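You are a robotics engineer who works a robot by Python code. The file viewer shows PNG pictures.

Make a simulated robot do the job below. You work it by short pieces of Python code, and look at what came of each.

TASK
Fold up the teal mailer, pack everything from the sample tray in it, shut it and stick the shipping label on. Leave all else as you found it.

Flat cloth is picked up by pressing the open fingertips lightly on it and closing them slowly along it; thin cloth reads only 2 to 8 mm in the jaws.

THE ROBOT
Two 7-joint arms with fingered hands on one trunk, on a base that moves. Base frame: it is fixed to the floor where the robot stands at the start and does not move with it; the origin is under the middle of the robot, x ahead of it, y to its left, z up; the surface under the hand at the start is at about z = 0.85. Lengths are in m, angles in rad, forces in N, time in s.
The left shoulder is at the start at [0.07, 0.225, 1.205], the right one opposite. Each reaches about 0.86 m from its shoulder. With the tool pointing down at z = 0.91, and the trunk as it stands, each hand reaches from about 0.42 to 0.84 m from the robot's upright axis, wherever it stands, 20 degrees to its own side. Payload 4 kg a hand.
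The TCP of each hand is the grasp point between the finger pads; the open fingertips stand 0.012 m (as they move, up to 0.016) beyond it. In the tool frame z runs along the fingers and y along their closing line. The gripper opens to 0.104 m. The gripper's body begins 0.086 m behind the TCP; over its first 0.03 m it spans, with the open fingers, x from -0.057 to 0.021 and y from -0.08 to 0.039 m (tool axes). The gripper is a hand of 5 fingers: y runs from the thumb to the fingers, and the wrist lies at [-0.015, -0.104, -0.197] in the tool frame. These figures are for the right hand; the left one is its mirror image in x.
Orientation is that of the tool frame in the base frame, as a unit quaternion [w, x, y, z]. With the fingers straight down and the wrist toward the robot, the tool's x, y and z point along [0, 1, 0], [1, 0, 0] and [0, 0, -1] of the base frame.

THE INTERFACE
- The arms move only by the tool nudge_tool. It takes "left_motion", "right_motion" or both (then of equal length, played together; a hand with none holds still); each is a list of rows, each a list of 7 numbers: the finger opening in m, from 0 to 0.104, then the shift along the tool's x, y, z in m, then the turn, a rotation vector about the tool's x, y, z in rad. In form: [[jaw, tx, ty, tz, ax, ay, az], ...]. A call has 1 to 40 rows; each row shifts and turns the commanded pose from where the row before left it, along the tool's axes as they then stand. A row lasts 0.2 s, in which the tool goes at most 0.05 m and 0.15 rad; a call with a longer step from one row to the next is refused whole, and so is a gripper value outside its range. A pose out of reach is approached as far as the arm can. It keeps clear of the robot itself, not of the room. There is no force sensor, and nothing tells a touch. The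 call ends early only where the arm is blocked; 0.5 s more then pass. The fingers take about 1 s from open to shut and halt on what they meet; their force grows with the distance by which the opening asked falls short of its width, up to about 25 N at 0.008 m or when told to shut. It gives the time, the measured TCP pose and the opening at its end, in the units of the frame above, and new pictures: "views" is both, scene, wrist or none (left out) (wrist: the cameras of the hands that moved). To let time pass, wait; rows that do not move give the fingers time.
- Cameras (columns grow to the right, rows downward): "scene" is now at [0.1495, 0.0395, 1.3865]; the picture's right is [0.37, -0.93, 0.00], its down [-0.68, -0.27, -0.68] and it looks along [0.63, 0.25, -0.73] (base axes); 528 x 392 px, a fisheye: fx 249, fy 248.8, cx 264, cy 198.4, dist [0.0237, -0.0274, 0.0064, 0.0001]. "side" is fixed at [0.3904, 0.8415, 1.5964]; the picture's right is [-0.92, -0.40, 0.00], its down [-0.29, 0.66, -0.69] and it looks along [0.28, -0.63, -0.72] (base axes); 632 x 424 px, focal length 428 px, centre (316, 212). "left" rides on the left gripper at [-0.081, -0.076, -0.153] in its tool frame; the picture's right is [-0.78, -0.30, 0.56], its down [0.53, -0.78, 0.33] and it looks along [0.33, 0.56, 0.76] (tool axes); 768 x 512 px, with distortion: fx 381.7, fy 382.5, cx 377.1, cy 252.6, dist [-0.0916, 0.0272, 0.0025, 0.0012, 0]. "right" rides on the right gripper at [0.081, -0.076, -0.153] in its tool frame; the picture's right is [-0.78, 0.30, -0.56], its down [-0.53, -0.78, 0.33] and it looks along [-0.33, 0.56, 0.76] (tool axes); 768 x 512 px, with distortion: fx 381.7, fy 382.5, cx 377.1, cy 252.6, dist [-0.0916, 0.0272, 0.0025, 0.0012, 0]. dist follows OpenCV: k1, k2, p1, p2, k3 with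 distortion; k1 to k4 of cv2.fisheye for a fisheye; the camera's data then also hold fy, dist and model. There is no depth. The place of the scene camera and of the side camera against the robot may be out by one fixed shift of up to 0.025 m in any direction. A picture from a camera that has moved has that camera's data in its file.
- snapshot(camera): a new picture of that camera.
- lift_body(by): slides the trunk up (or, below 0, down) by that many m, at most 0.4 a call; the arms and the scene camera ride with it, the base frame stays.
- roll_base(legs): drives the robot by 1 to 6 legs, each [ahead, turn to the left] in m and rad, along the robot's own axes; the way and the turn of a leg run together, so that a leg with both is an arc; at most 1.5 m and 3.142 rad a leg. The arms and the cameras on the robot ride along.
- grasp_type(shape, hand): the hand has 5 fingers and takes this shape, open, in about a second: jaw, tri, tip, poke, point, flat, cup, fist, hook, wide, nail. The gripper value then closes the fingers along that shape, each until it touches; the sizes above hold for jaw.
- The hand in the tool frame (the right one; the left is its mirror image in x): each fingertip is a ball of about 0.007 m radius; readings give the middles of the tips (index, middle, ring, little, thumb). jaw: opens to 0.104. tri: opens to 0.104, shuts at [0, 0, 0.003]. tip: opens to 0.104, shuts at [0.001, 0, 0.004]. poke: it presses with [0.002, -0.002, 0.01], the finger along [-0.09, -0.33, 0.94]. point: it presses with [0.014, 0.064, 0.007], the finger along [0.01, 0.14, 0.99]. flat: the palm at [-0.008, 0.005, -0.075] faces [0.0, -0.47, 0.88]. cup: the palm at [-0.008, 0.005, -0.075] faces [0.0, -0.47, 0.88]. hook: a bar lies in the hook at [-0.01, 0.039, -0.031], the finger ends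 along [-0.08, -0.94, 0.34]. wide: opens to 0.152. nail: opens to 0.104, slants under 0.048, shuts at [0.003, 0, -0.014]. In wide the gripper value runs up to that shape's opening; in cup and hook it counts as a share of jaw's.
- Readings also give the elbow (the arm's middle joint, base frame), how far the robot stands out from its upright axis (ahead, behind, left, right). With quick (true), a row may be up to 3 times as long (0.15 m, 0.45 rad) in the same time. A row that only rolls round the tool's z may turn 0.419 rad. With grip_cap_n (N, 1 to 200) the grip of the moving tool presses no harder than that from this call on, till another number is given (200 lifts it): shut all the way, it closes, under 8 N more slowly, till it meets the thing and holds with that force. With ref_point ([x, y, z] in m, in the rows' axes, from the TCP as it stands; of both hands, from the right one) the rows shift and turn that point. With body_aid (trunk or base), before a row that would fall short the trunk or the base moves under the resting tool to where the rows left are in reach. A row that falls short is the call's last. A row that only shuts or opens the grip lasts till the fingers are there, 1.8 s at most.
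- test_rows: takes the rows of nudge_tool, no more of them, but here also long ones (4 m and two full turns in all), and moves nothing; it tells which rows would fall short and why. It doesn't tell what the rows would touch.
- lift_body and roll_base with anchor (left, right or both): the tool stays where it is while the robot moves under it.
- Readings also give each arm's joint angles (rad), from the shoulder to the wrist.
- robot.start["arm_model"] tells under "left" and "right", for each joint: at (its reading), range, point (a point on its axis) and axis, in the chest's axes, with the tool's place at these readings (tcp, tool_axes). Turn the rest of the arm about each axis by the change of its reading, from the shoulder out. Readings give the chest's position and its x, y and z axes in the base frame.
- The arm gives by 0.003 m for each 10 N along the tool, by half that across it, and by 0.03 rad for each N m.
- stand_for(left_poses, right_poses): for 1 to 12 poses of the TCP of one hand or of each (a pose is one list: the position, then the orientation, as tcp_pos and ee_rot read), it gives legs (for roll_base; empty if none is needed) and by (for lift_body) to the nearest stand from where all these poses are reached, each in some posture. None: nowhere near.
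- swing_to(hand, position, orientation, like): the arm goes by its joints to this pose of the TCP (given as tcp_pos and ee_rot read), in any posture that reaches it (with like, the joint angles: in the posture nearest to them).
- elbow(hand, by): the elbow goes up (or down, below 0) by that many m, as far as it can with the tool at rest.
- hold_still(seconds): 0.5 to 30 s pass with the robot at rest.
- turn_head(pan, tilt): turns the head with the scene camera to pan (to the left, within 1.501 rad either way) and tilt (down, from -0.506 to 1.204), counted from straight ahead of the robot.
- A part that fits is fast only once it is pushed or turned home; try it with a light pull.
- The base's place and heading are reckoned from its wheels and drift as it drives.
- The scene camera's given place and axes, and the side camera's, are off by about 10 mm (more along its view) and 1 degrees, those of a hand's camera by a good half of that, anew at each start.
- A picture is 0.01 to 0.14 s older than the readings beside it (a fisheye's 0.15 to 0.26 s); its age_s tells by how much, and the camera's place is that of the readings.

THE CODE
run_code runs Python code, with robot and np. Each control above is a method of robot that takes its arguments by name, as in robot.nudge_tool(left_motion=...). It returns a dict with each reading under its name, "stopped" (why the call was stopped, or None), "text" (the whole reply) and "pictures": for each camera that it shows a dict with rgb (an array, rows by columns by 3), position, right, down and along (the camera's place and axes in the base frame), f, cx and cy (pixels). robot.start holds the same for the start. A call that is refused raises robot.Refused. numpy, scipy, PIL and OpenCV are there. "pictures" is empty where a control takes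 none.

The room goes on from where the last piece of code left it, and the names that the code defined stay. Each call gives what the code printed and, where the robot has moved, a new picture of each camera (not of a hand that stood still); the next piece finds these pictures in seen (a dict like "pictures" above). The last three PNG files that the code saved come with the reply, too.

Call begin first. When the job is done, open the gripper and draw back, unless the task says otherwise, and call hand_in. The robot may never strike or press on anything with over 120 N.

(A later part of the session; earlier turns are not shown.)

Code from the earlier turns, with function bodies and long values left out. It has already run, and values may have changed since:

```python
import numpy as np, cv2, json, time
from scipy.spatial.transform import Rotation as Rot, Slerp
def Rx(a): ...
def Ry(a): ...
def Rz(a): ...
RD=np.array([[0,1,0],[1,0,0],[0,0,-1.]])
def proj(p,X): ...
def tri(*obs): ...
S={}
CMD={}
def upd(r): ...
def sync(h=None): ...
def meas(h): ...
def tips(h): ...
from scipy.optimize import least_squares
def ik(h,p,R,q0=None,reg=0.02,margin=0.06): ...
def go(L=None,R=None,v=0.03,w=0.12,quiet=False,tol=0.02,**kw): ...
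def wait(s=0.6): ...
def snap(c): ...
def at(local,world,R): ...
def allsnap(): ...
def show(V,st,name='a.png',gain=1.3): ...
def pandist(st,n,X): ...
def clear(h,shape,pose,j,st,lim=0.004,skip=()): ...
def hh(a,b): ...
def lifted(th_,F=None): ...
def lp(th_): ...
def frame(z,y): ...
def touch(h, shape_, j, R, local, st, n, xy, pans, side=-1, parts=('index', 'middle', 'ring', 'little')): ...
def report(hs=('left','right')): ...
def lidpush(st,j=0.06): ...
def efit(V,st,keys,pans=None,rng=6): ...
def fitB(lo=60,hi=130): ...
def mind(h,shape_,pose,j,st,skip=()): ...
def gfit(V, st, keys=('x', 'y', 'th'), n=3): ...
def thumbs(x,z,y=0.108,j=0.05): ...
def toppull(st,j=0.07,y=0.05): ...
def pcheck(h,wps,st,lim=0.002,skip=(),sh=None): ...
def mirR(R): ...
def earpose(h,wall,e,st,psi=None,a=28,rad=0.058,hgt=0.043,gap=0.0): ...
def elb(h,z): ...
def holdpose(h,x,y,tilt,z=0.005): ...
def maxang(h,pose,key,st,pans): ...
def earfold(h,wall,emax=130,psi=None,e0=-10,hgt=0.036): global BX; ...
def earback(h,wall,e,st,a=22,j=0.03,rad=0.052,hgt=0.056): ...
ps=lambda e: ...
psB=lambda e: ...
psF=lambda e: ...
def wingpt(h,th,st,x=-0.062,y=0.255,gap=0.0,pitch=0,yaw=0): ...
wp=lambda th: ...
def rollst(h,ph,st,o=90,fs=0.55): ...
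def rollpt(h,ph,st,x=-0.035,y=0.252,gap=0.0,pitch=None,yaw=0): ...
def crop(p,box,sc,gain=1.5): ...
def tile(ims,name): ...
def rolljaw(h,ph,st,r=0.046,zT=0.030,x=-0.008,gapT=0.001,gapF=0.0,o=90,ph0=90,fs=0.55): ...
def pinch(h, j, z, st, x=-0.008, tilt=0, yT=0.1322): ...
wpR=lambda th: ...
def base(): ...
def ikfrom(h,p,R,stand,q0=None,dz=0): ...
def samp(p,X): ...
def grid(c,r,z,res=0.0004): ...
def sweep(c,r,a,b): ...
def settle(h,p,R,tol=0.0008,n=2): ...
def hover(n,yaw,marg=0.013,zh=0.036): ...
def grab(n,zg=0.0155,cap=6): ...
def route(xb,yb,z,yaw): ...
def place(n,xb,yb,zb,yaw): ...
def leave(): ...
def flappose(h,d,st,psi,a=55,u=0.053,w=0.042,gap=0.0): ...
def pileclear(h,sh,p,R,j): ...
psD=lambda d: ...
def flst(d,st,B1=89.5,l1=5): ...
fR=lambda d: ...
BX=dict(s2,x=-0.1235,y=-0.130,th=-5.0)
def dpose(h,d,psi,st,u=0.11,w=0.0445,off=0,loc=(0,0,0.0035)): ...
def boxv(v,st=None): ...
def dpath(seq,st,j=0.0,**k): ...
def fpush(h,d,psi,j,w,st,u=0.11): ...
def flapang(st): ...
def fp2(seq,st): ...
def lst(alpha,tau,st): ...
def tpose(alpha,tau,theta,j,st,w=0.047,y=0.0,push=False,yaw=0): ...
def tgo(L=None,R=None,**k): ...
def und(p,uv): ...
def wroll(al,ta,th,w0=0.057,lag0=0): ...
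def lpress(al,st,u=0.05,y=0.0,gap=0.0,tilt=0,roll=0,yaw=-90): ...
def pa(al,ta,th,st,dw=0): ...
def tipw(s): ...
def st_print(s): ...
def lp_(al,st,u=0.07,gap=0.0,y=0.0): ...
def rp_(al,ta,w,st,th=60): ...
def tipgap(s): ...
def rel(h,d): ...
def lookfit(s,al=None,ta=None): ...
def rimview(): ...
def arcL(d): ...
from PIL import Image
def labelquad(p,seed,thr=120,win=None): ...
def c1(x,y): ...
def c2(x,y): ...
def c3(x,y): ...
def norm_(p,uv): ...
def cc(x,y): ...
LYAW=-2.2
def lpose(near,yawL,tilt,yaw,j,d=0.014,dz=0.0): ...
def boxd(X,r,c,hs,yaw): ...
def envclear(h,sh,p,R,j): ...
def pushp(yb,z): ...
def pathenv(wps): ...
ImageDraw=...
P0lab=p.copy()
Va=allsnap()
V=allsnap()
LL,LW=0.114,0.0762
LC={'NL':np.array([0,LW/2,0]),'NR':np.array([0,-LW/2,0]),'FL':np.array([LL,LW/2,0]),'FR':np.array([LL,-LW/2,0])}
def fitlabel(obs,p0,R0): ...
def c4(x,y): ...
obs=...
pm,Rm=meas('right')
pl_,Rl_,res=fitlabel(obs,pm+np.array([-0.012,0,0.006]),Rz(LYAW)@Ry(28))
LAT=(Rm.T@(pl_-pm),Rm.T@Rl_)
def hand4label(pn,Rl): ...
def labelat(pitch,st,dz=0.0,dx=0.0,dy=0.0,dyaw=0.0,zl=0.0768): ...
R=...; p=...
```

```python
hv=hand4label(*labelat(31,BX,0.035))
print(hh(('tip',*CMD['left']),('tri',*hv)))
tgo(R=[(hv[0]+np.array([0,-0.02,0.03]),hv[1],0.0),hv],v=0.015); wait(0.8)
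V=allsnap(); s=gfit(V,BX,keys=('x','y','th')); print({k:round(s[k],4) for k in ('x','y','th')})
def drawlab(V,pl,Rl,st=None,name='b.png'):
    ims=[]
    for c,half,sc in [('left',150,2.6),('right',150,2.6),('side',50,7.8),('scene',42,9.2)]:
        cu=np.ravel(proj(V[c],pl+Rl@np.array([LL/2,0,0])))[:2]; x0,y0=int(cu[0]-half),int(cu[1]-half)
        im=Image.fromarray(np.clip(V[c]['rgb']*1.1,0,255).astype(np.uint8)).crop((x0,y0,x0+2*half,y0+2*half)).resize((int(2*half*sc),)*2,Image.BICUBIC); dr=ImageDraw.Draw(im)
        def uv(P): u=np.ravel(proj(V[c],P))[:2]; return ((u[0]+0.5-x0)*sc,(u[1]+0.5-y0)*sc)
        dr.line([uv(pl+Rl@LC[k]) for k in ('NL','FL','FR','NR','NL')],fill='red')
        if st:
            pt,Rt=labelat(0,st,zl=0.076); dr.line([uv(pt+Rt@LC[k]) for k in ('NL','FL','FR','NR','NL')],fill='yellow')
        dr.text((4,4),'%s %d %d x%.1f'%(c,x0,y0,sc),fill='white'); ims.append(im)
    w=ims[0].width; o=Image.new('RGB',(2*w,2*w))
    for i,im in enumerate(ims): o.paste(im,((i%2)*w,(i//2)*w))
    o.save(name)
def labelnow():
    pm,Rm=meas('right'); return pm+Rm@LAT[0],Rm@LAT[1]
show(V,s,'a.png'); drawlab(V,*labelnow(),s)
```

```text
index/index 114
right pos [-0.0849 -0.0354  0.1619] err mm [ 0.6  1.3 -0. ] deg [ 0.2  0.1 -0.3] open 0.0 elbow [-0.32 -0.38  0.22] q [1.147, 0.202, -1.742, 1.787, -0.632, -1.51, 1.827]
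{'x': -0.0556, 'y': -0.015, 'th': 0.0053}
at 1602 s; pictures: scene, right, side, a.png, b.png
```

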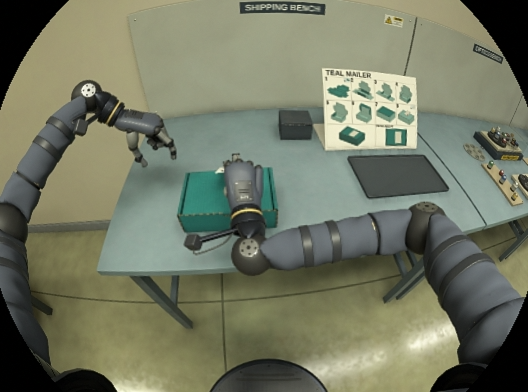

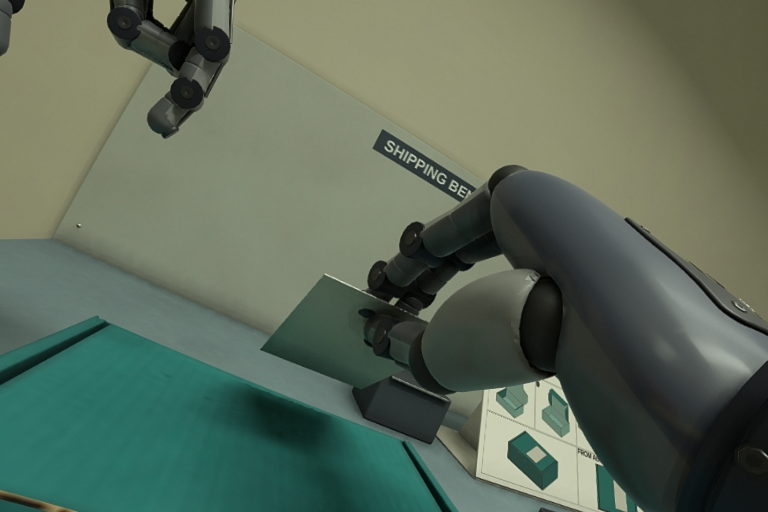

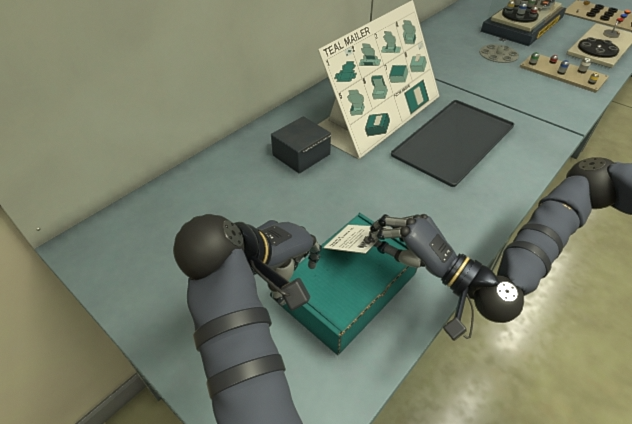

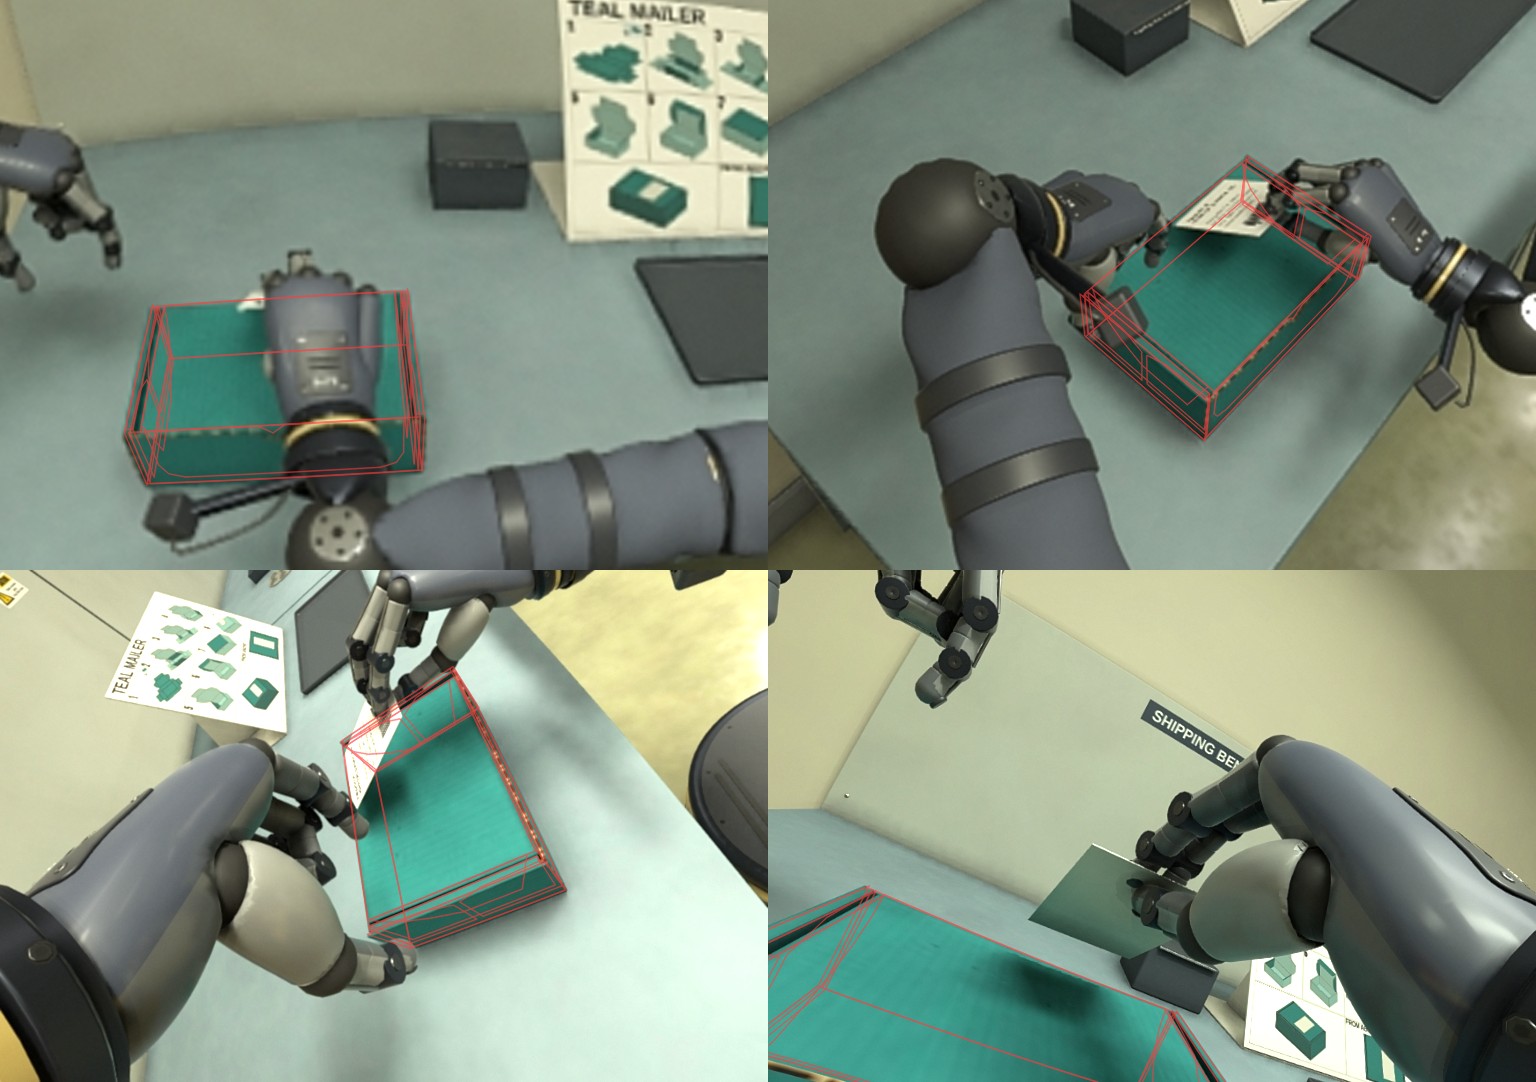

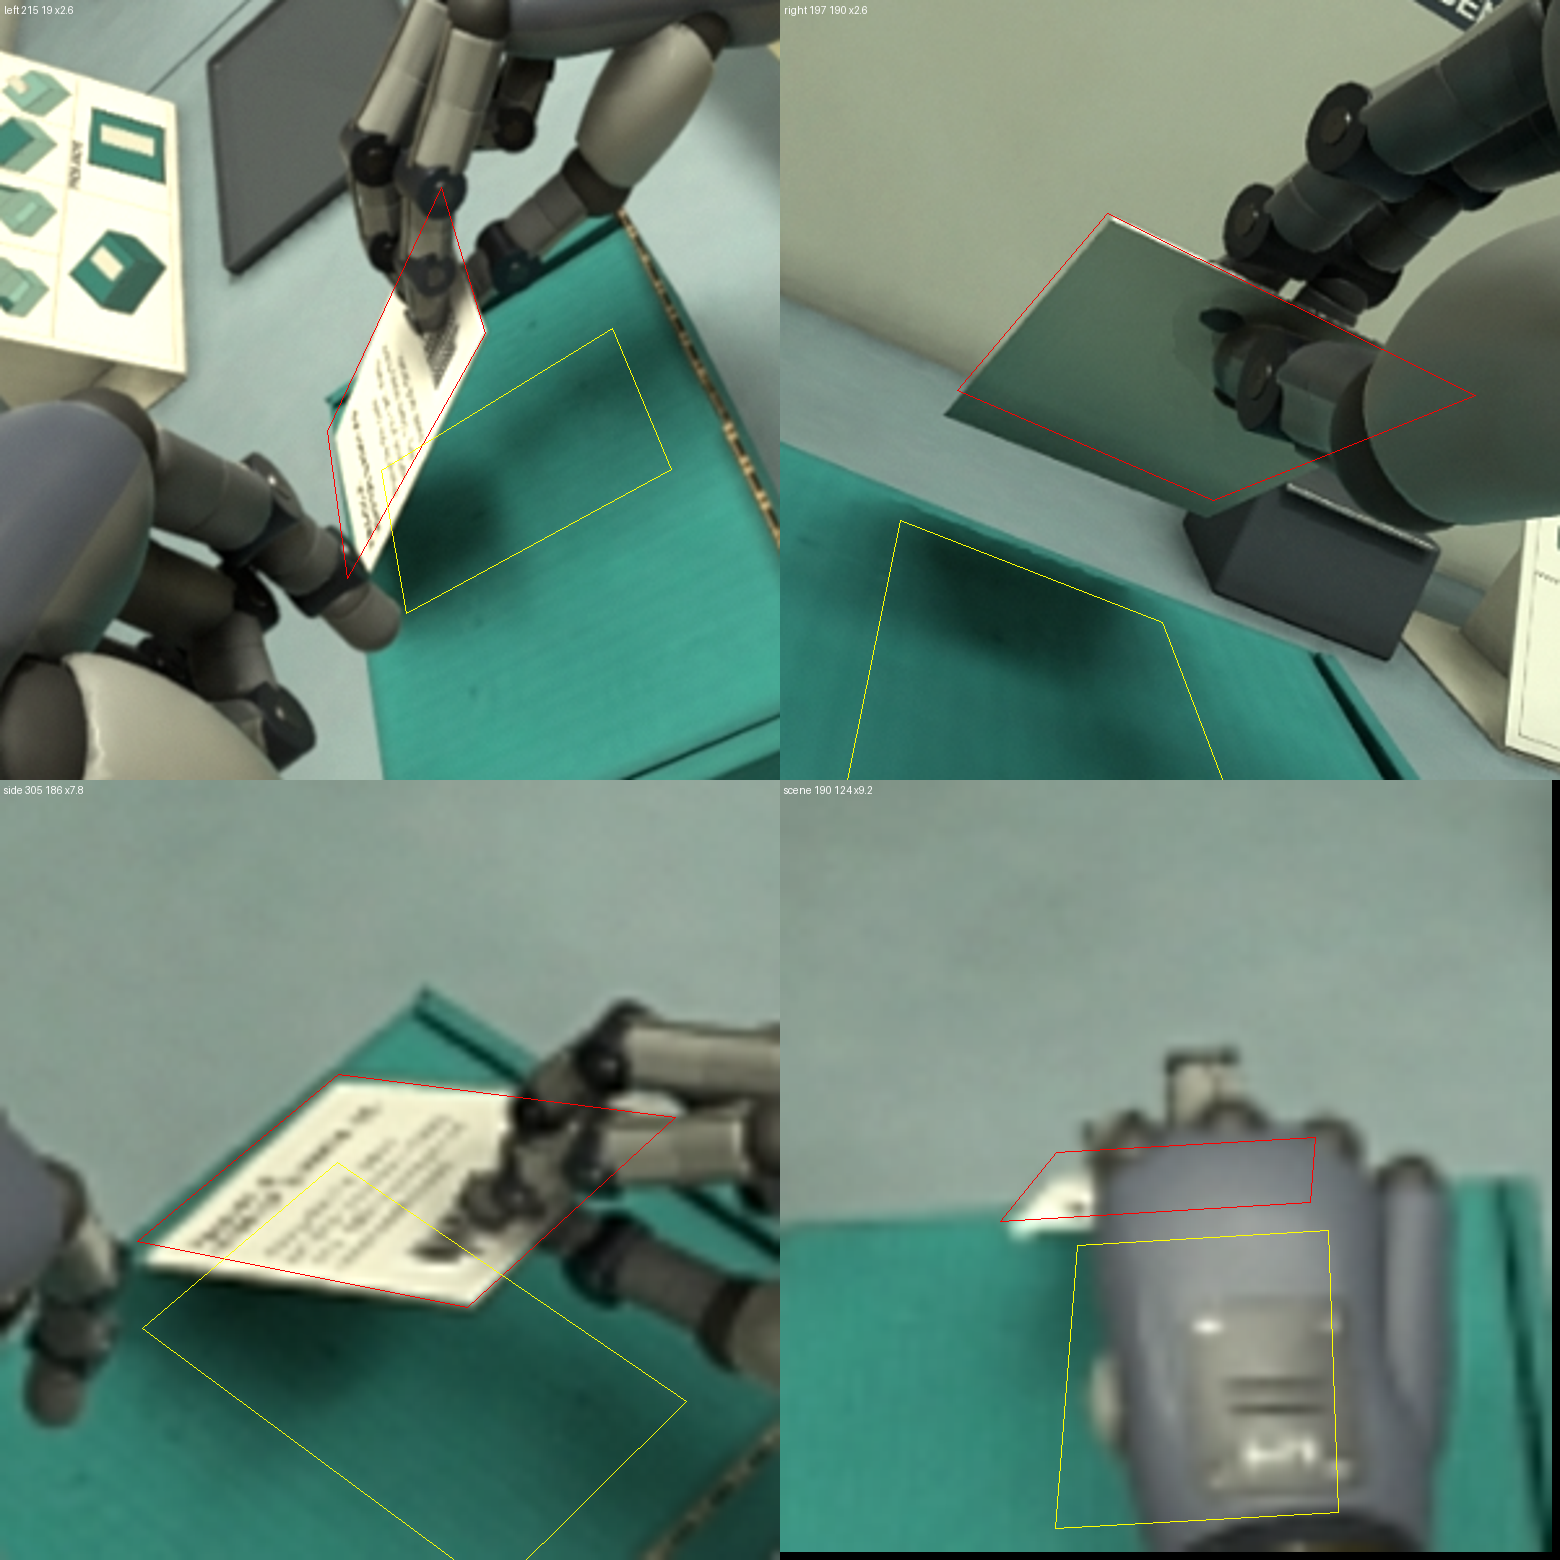

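```python
def cv(x0,y0,sc): return lambda x,y:(x0+x/sc-0.5,y0+y/sc-0.5)
a,b,c=cv(215,19,2.6),cv(197,190,2.6),cv(305,186,7.8)
obs=[(V['left'],'FL',a(370,572),1),(V['left'],'FR',a(334,436),1),(V['left'],'NL',a(485,333),1),
     (V['right'],'NL',b(327,219),1),(V['right'],'FL',b(164,415),1),(V['right'],'FR',b(428,517),1),
     (V['side'],'FL',c(146,483),0.7),(V['side'],'FR',c(338,300),0.7),(V['side'],'NL',c(470,526),0.7)]
pl_,Rl_,res=fitlabel(obs,*labelnow()); print(res); pm,Rm=meas('right')
print('near',np.round(pl_,4),'ypr',np.round(Rot.from_matrix(Rl_).as_euler('ZYX',degrees=True),1),'pinch',np.round(Rl_.T@(pm+Rm@np.array([0,0,0.0035])-pl_),4))
LAT=(Rm.T@(pl_-pm),Rm.T@Rl_)
s2=efit(V,s,['x','y','th'],pans=['F','oL','oR']); print({k:round(s2[k],4) for k in ('x','y','th')})
BX.update(s)
hv=hand4label(*labelat(36,BX,0.007)); print(np.round(hv[0]-CMD['right'][0],4), np.round(Rot.from_matrix(hv[1]@CMD['right'][1].T).as_rotvec(degrees=True),1))
tgo(R=[hv],v=0.005); wait(1.0); report(('right',))
V=allsnap(); drawlab(V,*labelnow(),BX)
```

```text
[-1.1  3.6  1.  -0.7  0.8  0.   0.7 -0.3  0.6  0.8  0.5 -0.7  0.3  0.3  0.4  0.7  0.   0.2]
near [-0.0945 -0.035   0.1717] ypr [ 0.5 34.7 -2.3] pinch [ 0.0169  0.     -0.0018]
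{'x': -0.0564, 'y': -0.0145, 'th': 0.105}
[ 0.0043  0.0003 -0.0208] [ 2.1  1.5 -2. ]
right pos [-0.0781 -0.0361  0.1431] err mm [3.1 0.4 2. ] deg [ 0.1 -0.2 -0.2] open 0.0 elbow [-0.32 -0.38  0.2 ] q [1.101, 0.18, -1.731, 1.726, -0.648, -1.515, 1.866]
right pos [-0.0784 -0.036   0.1431] err mm [2.8 0.4 2. ] deg [ 0.1 -0.2 -0.2] open 0.0 elbow [-0.32 -0.38  0.2 ] q [1.101, 0.18, -1.731, 1.728, -0.648, -1.515, 1.866]
at 1605 s; pictures: scene, right, side, b.png
```

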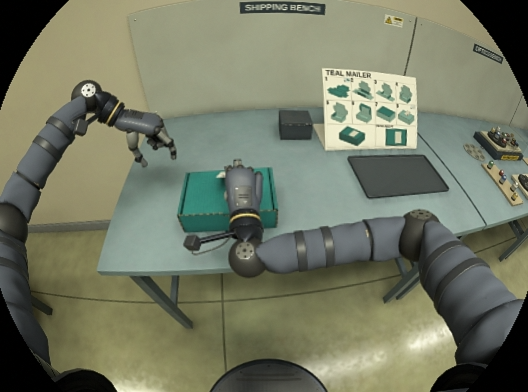

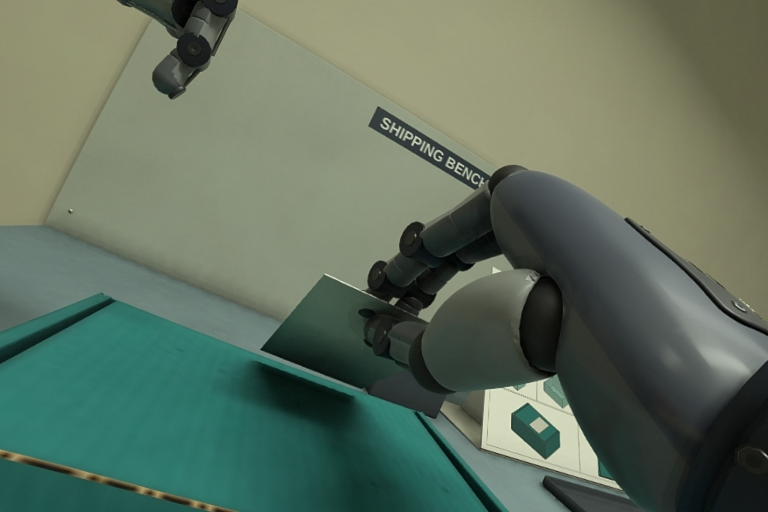

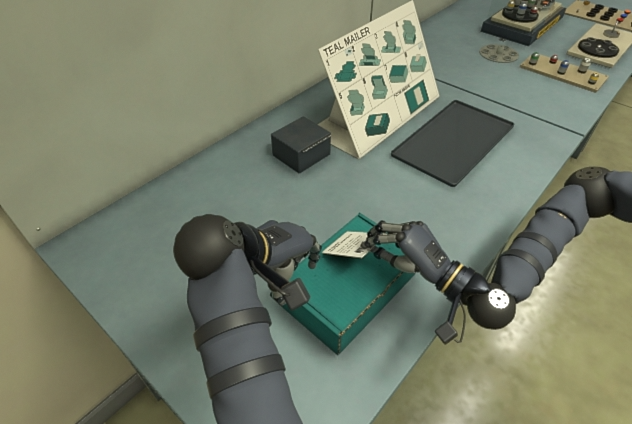

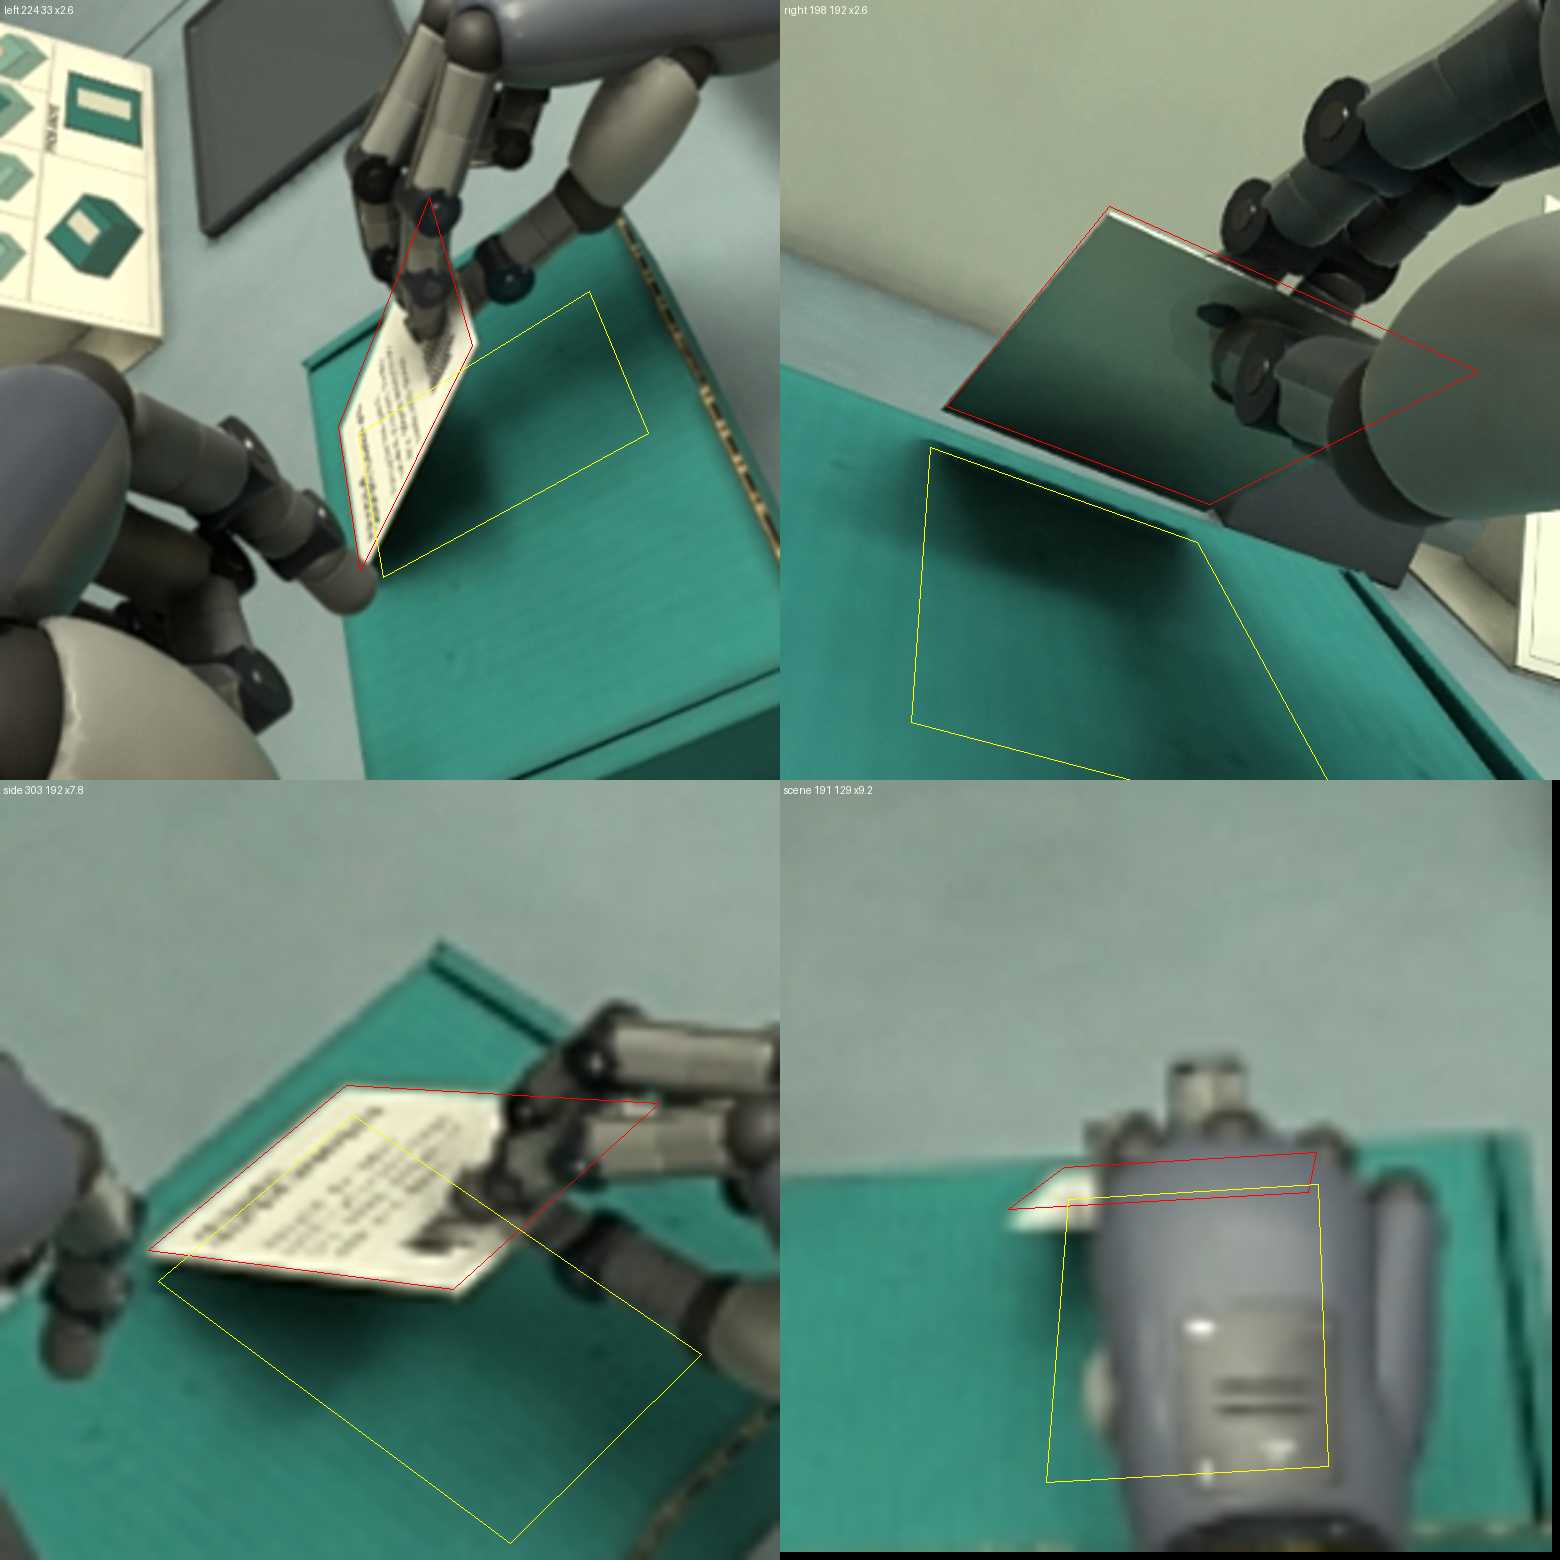

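```python
Rh=CMD['right'][1].copy()
def arcpose(phi,dz=0.0,dx=0.0):
    pn,Rl=labelat(phi,BX,dz=dz,dx=dx); pin=pn+Rl@np.array([0.0169,0,-0.0018])
    return (at((0,0,0.0035),pin,Rh),Rh,0.0)
go(R=[arcpose(36,0.003,-0.0022)],v=0.002); wait(0.6); report(('right',))
pl_,Rl_=labelnow(); print('far edge in box frame',np.round(Rz(-BX['th'])@(pl_+Rl_@np.array([LL,0,0])-np.array([BX['x'],BX['y'],0])),4))
```

```text
right pos [-0.0825 -0.0363  0.1378] err mm [0.9 0.2 0.7] deg [ 0.1 -0.2 -0.2] open 0.0 elbow [-0.32 -0.37  0.2 ] q [1.091, 0.18, -1.737, 1.726, -0.658, -1.517, 1.869]
right pos [-0.0826 -0.0363  0.1377] err mm [0.8 0.2 0.6] deg [ 0.1 -0.2 -0.2] open 0.0 elbow [-0.32 -0.37  0.2 ] q [1.091, 0.18, -1.737, 1.726, -0.658, -1.517, 1.869]
far edge in box frame [ 0.0558 -0.021   0.0807]
at 1606 s; pictures: scene, right, side
```

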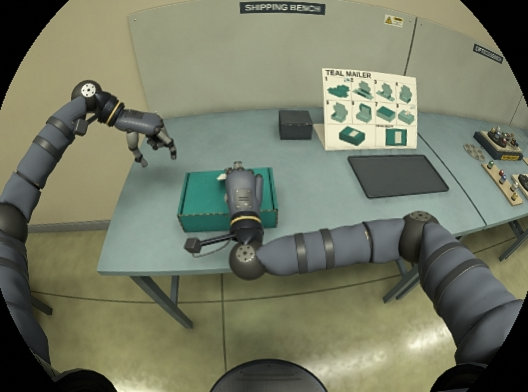

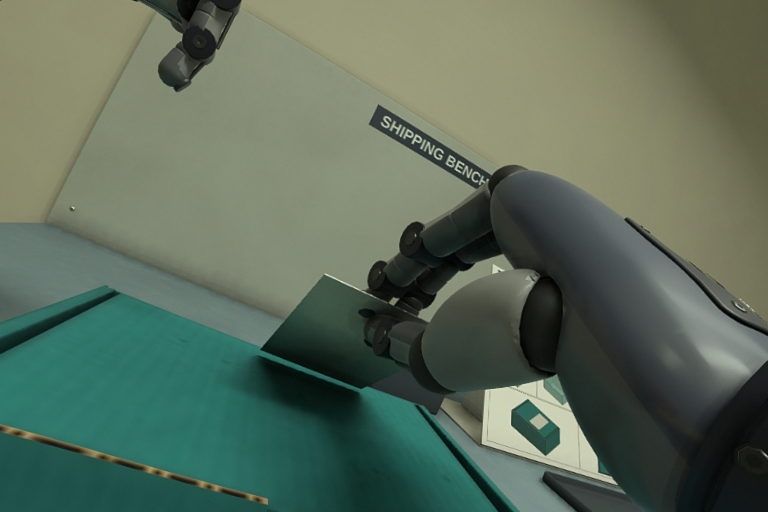

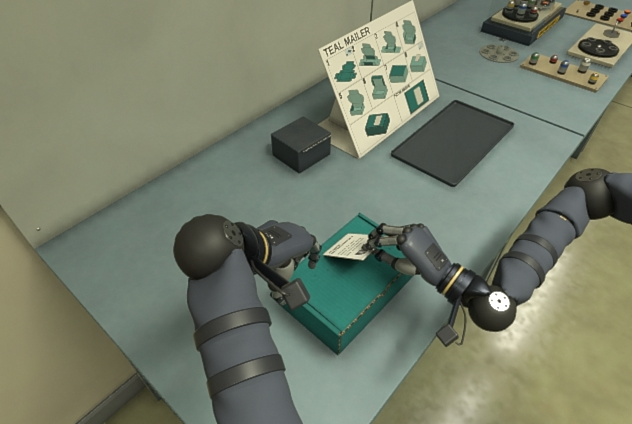

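```python
go(R=[arcpose(36,-0.001,-0.0012)],v=0.0015,quiet=True); wait(0.5)
go(R=[arcpose(32,-0.001,-0.001),arcpose(28,-0.001,-0.0005),arcpose(24,-0.001,0)],v=0.002); wait(0.6); report(('right',))
V=allsnap(); drawlab(V,*labelat(24,BX),BX)
```

```text
right pos [-0.0897 -0.035   0.116 ] err mm [1.4 1.4 0.7] deg [ 0.  -0.2 -0.1] open 0.0 elbow [-0.33 -0.37  0.19] q [1.063, 0.173, -1.775, 1.707, -0.691, -1.536, 1.904]
right pos [-0.0897 -0.0349  0.1162] err mm [1.3 1.5 0.9] deg [ 0.1 -0.1 -0. ] open 0.0 elbow [-0.33 -0.37  0.19] q [1.065, 0.173, -1.775, 1.707, -0.691, -1.536, 1.904]
at 1611 s; pictures: scene, right, side, b.png
```

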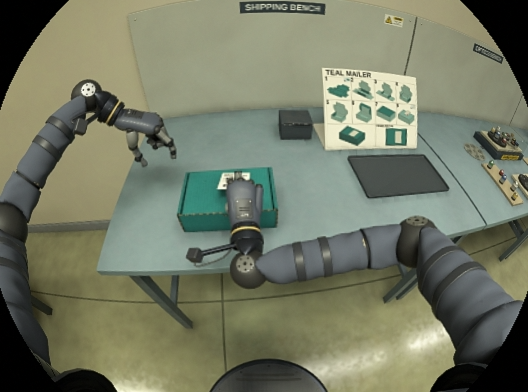

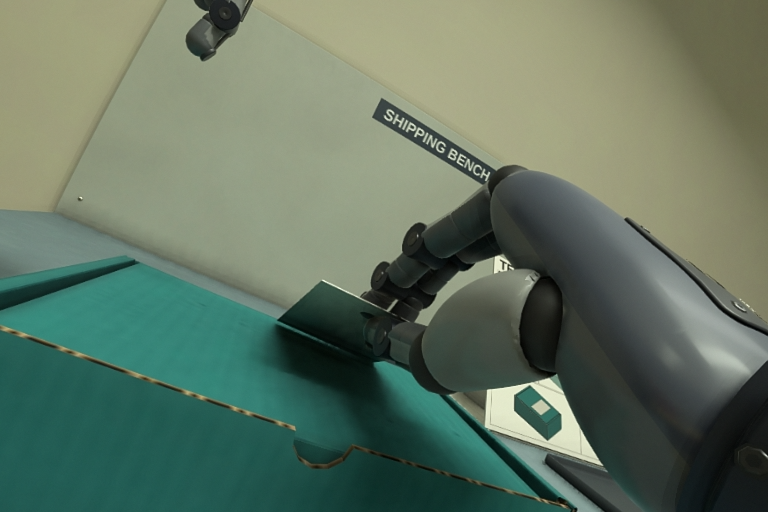

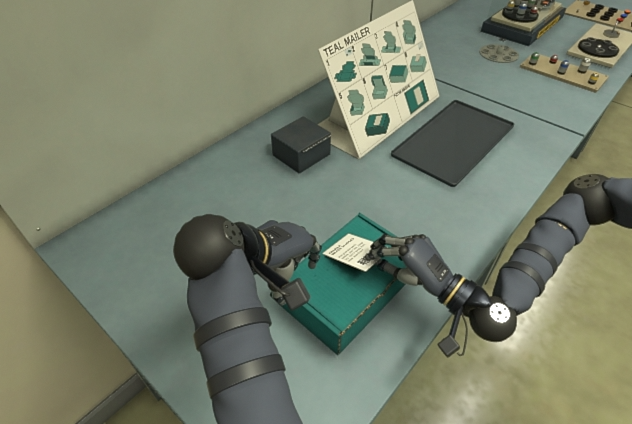

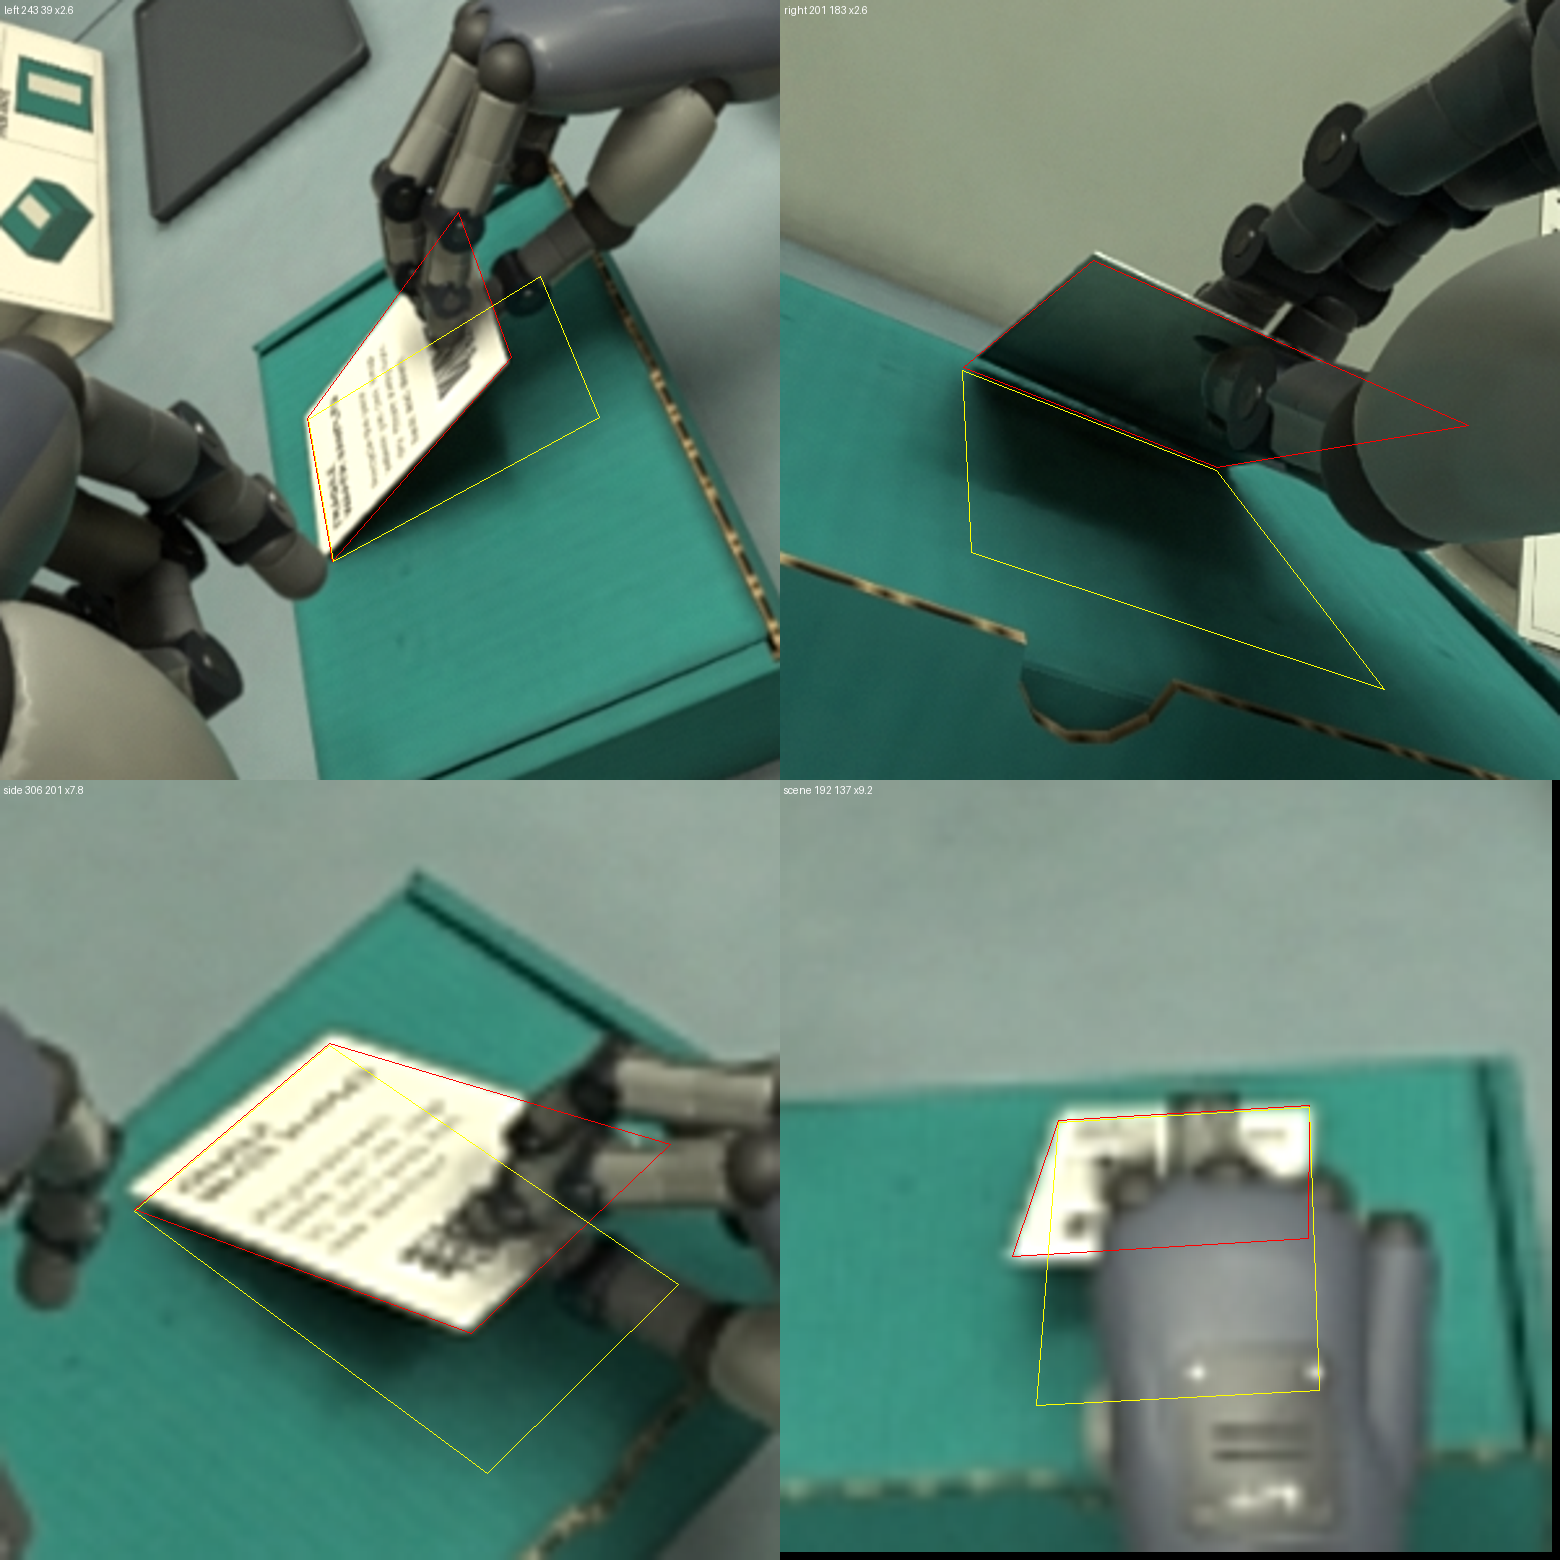

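```python
ims=[]
for i in range(3):
    wait(0.7); p_=snap('right'); ims.append(crop(p_,(255,265,405,385),4,1.8))
tile(ims,'a.png')
V=allsnap()
a,b,c=cv(243,39,2.6),cv(201,183,2.6),cv(306,201,7.8)
print(tri((V['left'],a(324,555)),(V['right'],b(195,358)),(V['side'],c(130,411))))
print(tri((V['left'],a(305,413)),(V['side'],c(331,253))))
print(tri((V['left'],a(508,358)),(V['right'],b(315,252)),(V['side'],c(470,553))))
```

```text
(array([0.0038, 0.0001, 0.0797]), [0.0009, 0.0, 0.0009])
(array([ 0.0015, -0.0752,  0.0793]), [0.0007, 0.0007])
(array([-0.1023,  0.0026,  0.1243]), [0.0005, 0.0005, 0.0006])
at 1613 s; pictures: scene, side, a.png
```

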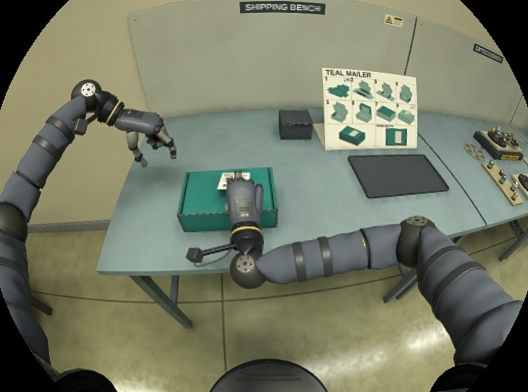

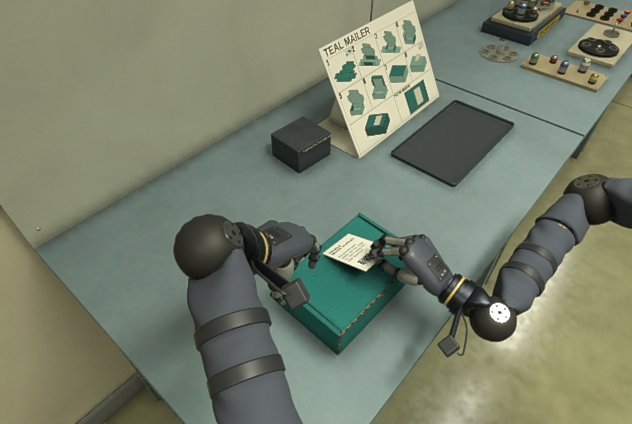

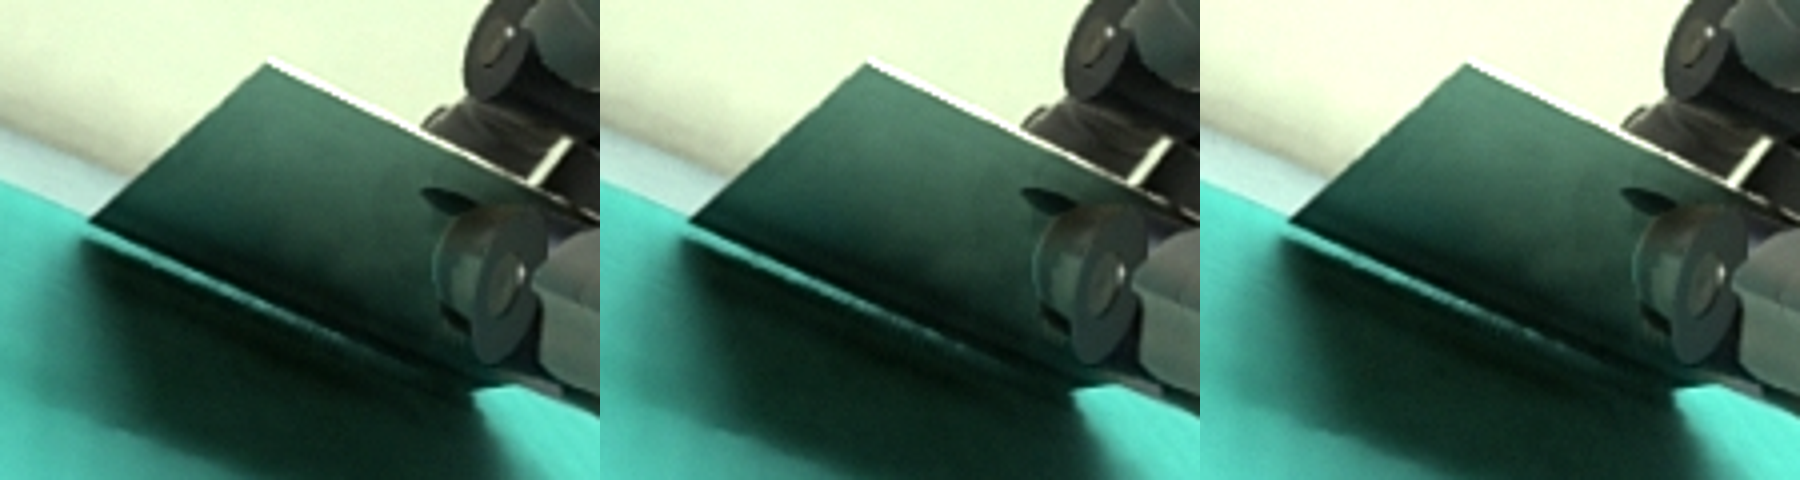

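```python
ax=Rz(BX['th'])@Ry(24)@np.array([1.,0,0])
Rh=Ry(4)@Rz(0.7)@Rot.from_rotvec(np.radians(-2)*ax).as_matrix()@Rh
wps=[arcpose(21,-0.001,-0.0003),arcpose(17,-0.001,-0.0005)]
wps=[(w_[0]+np.array([0,-0.001,0]),w_[1],0.0) for w_ in wps]
print(envclear('right','tri',*wps[-1]))
tgo(R=wps,v=0.002,w=0.02); wait(0.5)
JP=0.026
def padpose(xb,yb,z,j=JP,yaw=-90,roll=0):
    R=Rz(BX['th'])@Rx(roll)@Rz(yaw)@RD
    return (at((0,0,0.003),np.array([BX['x'],BX['y'],0])+Rz(BX['th'])@np.array([xb,yb,z]),R),R,j)
pin=padpose(0.046,-0.021,0.10)
wl=[(pin[0]+np.array([0,0.10,0.07]),pin[1],JP),(pin[0]+np.array([0,0,0.03]),pin[1],JP),pin]
print([hh(('tip',*w_),('tri',*CMD['right'])) for w_ in wl+[padpose(0.046,-0.021,0.085)]])
tgo(L=wl,v=0.02); wait(0.5); print(np.round(tips('left')[[0,4]],4))
V=allsnap(); drawlab(V,*labelat(17,BX),BX)
```

```text
{'bench': 'wrist 77', 'mailer': 'thumb 8', 'disp': 'middletip 375', 'card': 'middletip 407'}
right pos [-0.0948 -0.0368  0.1049] err mm [0.6 0.7 0.5] deg [ 0.2  0.2 -0.3] open 0.0 elbow [-0.33 -0.38  0.19] q [1.063, 0.197, -1.763, 1.745, -0.623, -1.499, 1.861]
['index/index 105', 'indextip/middletip 64', 'indextip/middletip 61', 'index/middletip 62']
left pos [-0.009  -0.0362  0.1032] err mm [ 0.6 -0.2  0.2] deg [-0.1  0.1  0.2] open 0.0221 elbow [-0.27  0.22  0.28] q [1.311, 0.377, -1.164, 0.932, -1.396, 1.321, 2.094]
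[[-0.0088 -0.056   0.0996]
 [-0.0089 -0.015   0.0999]]
at 1619 s; pictures: scene, right, left, side, b.png
```

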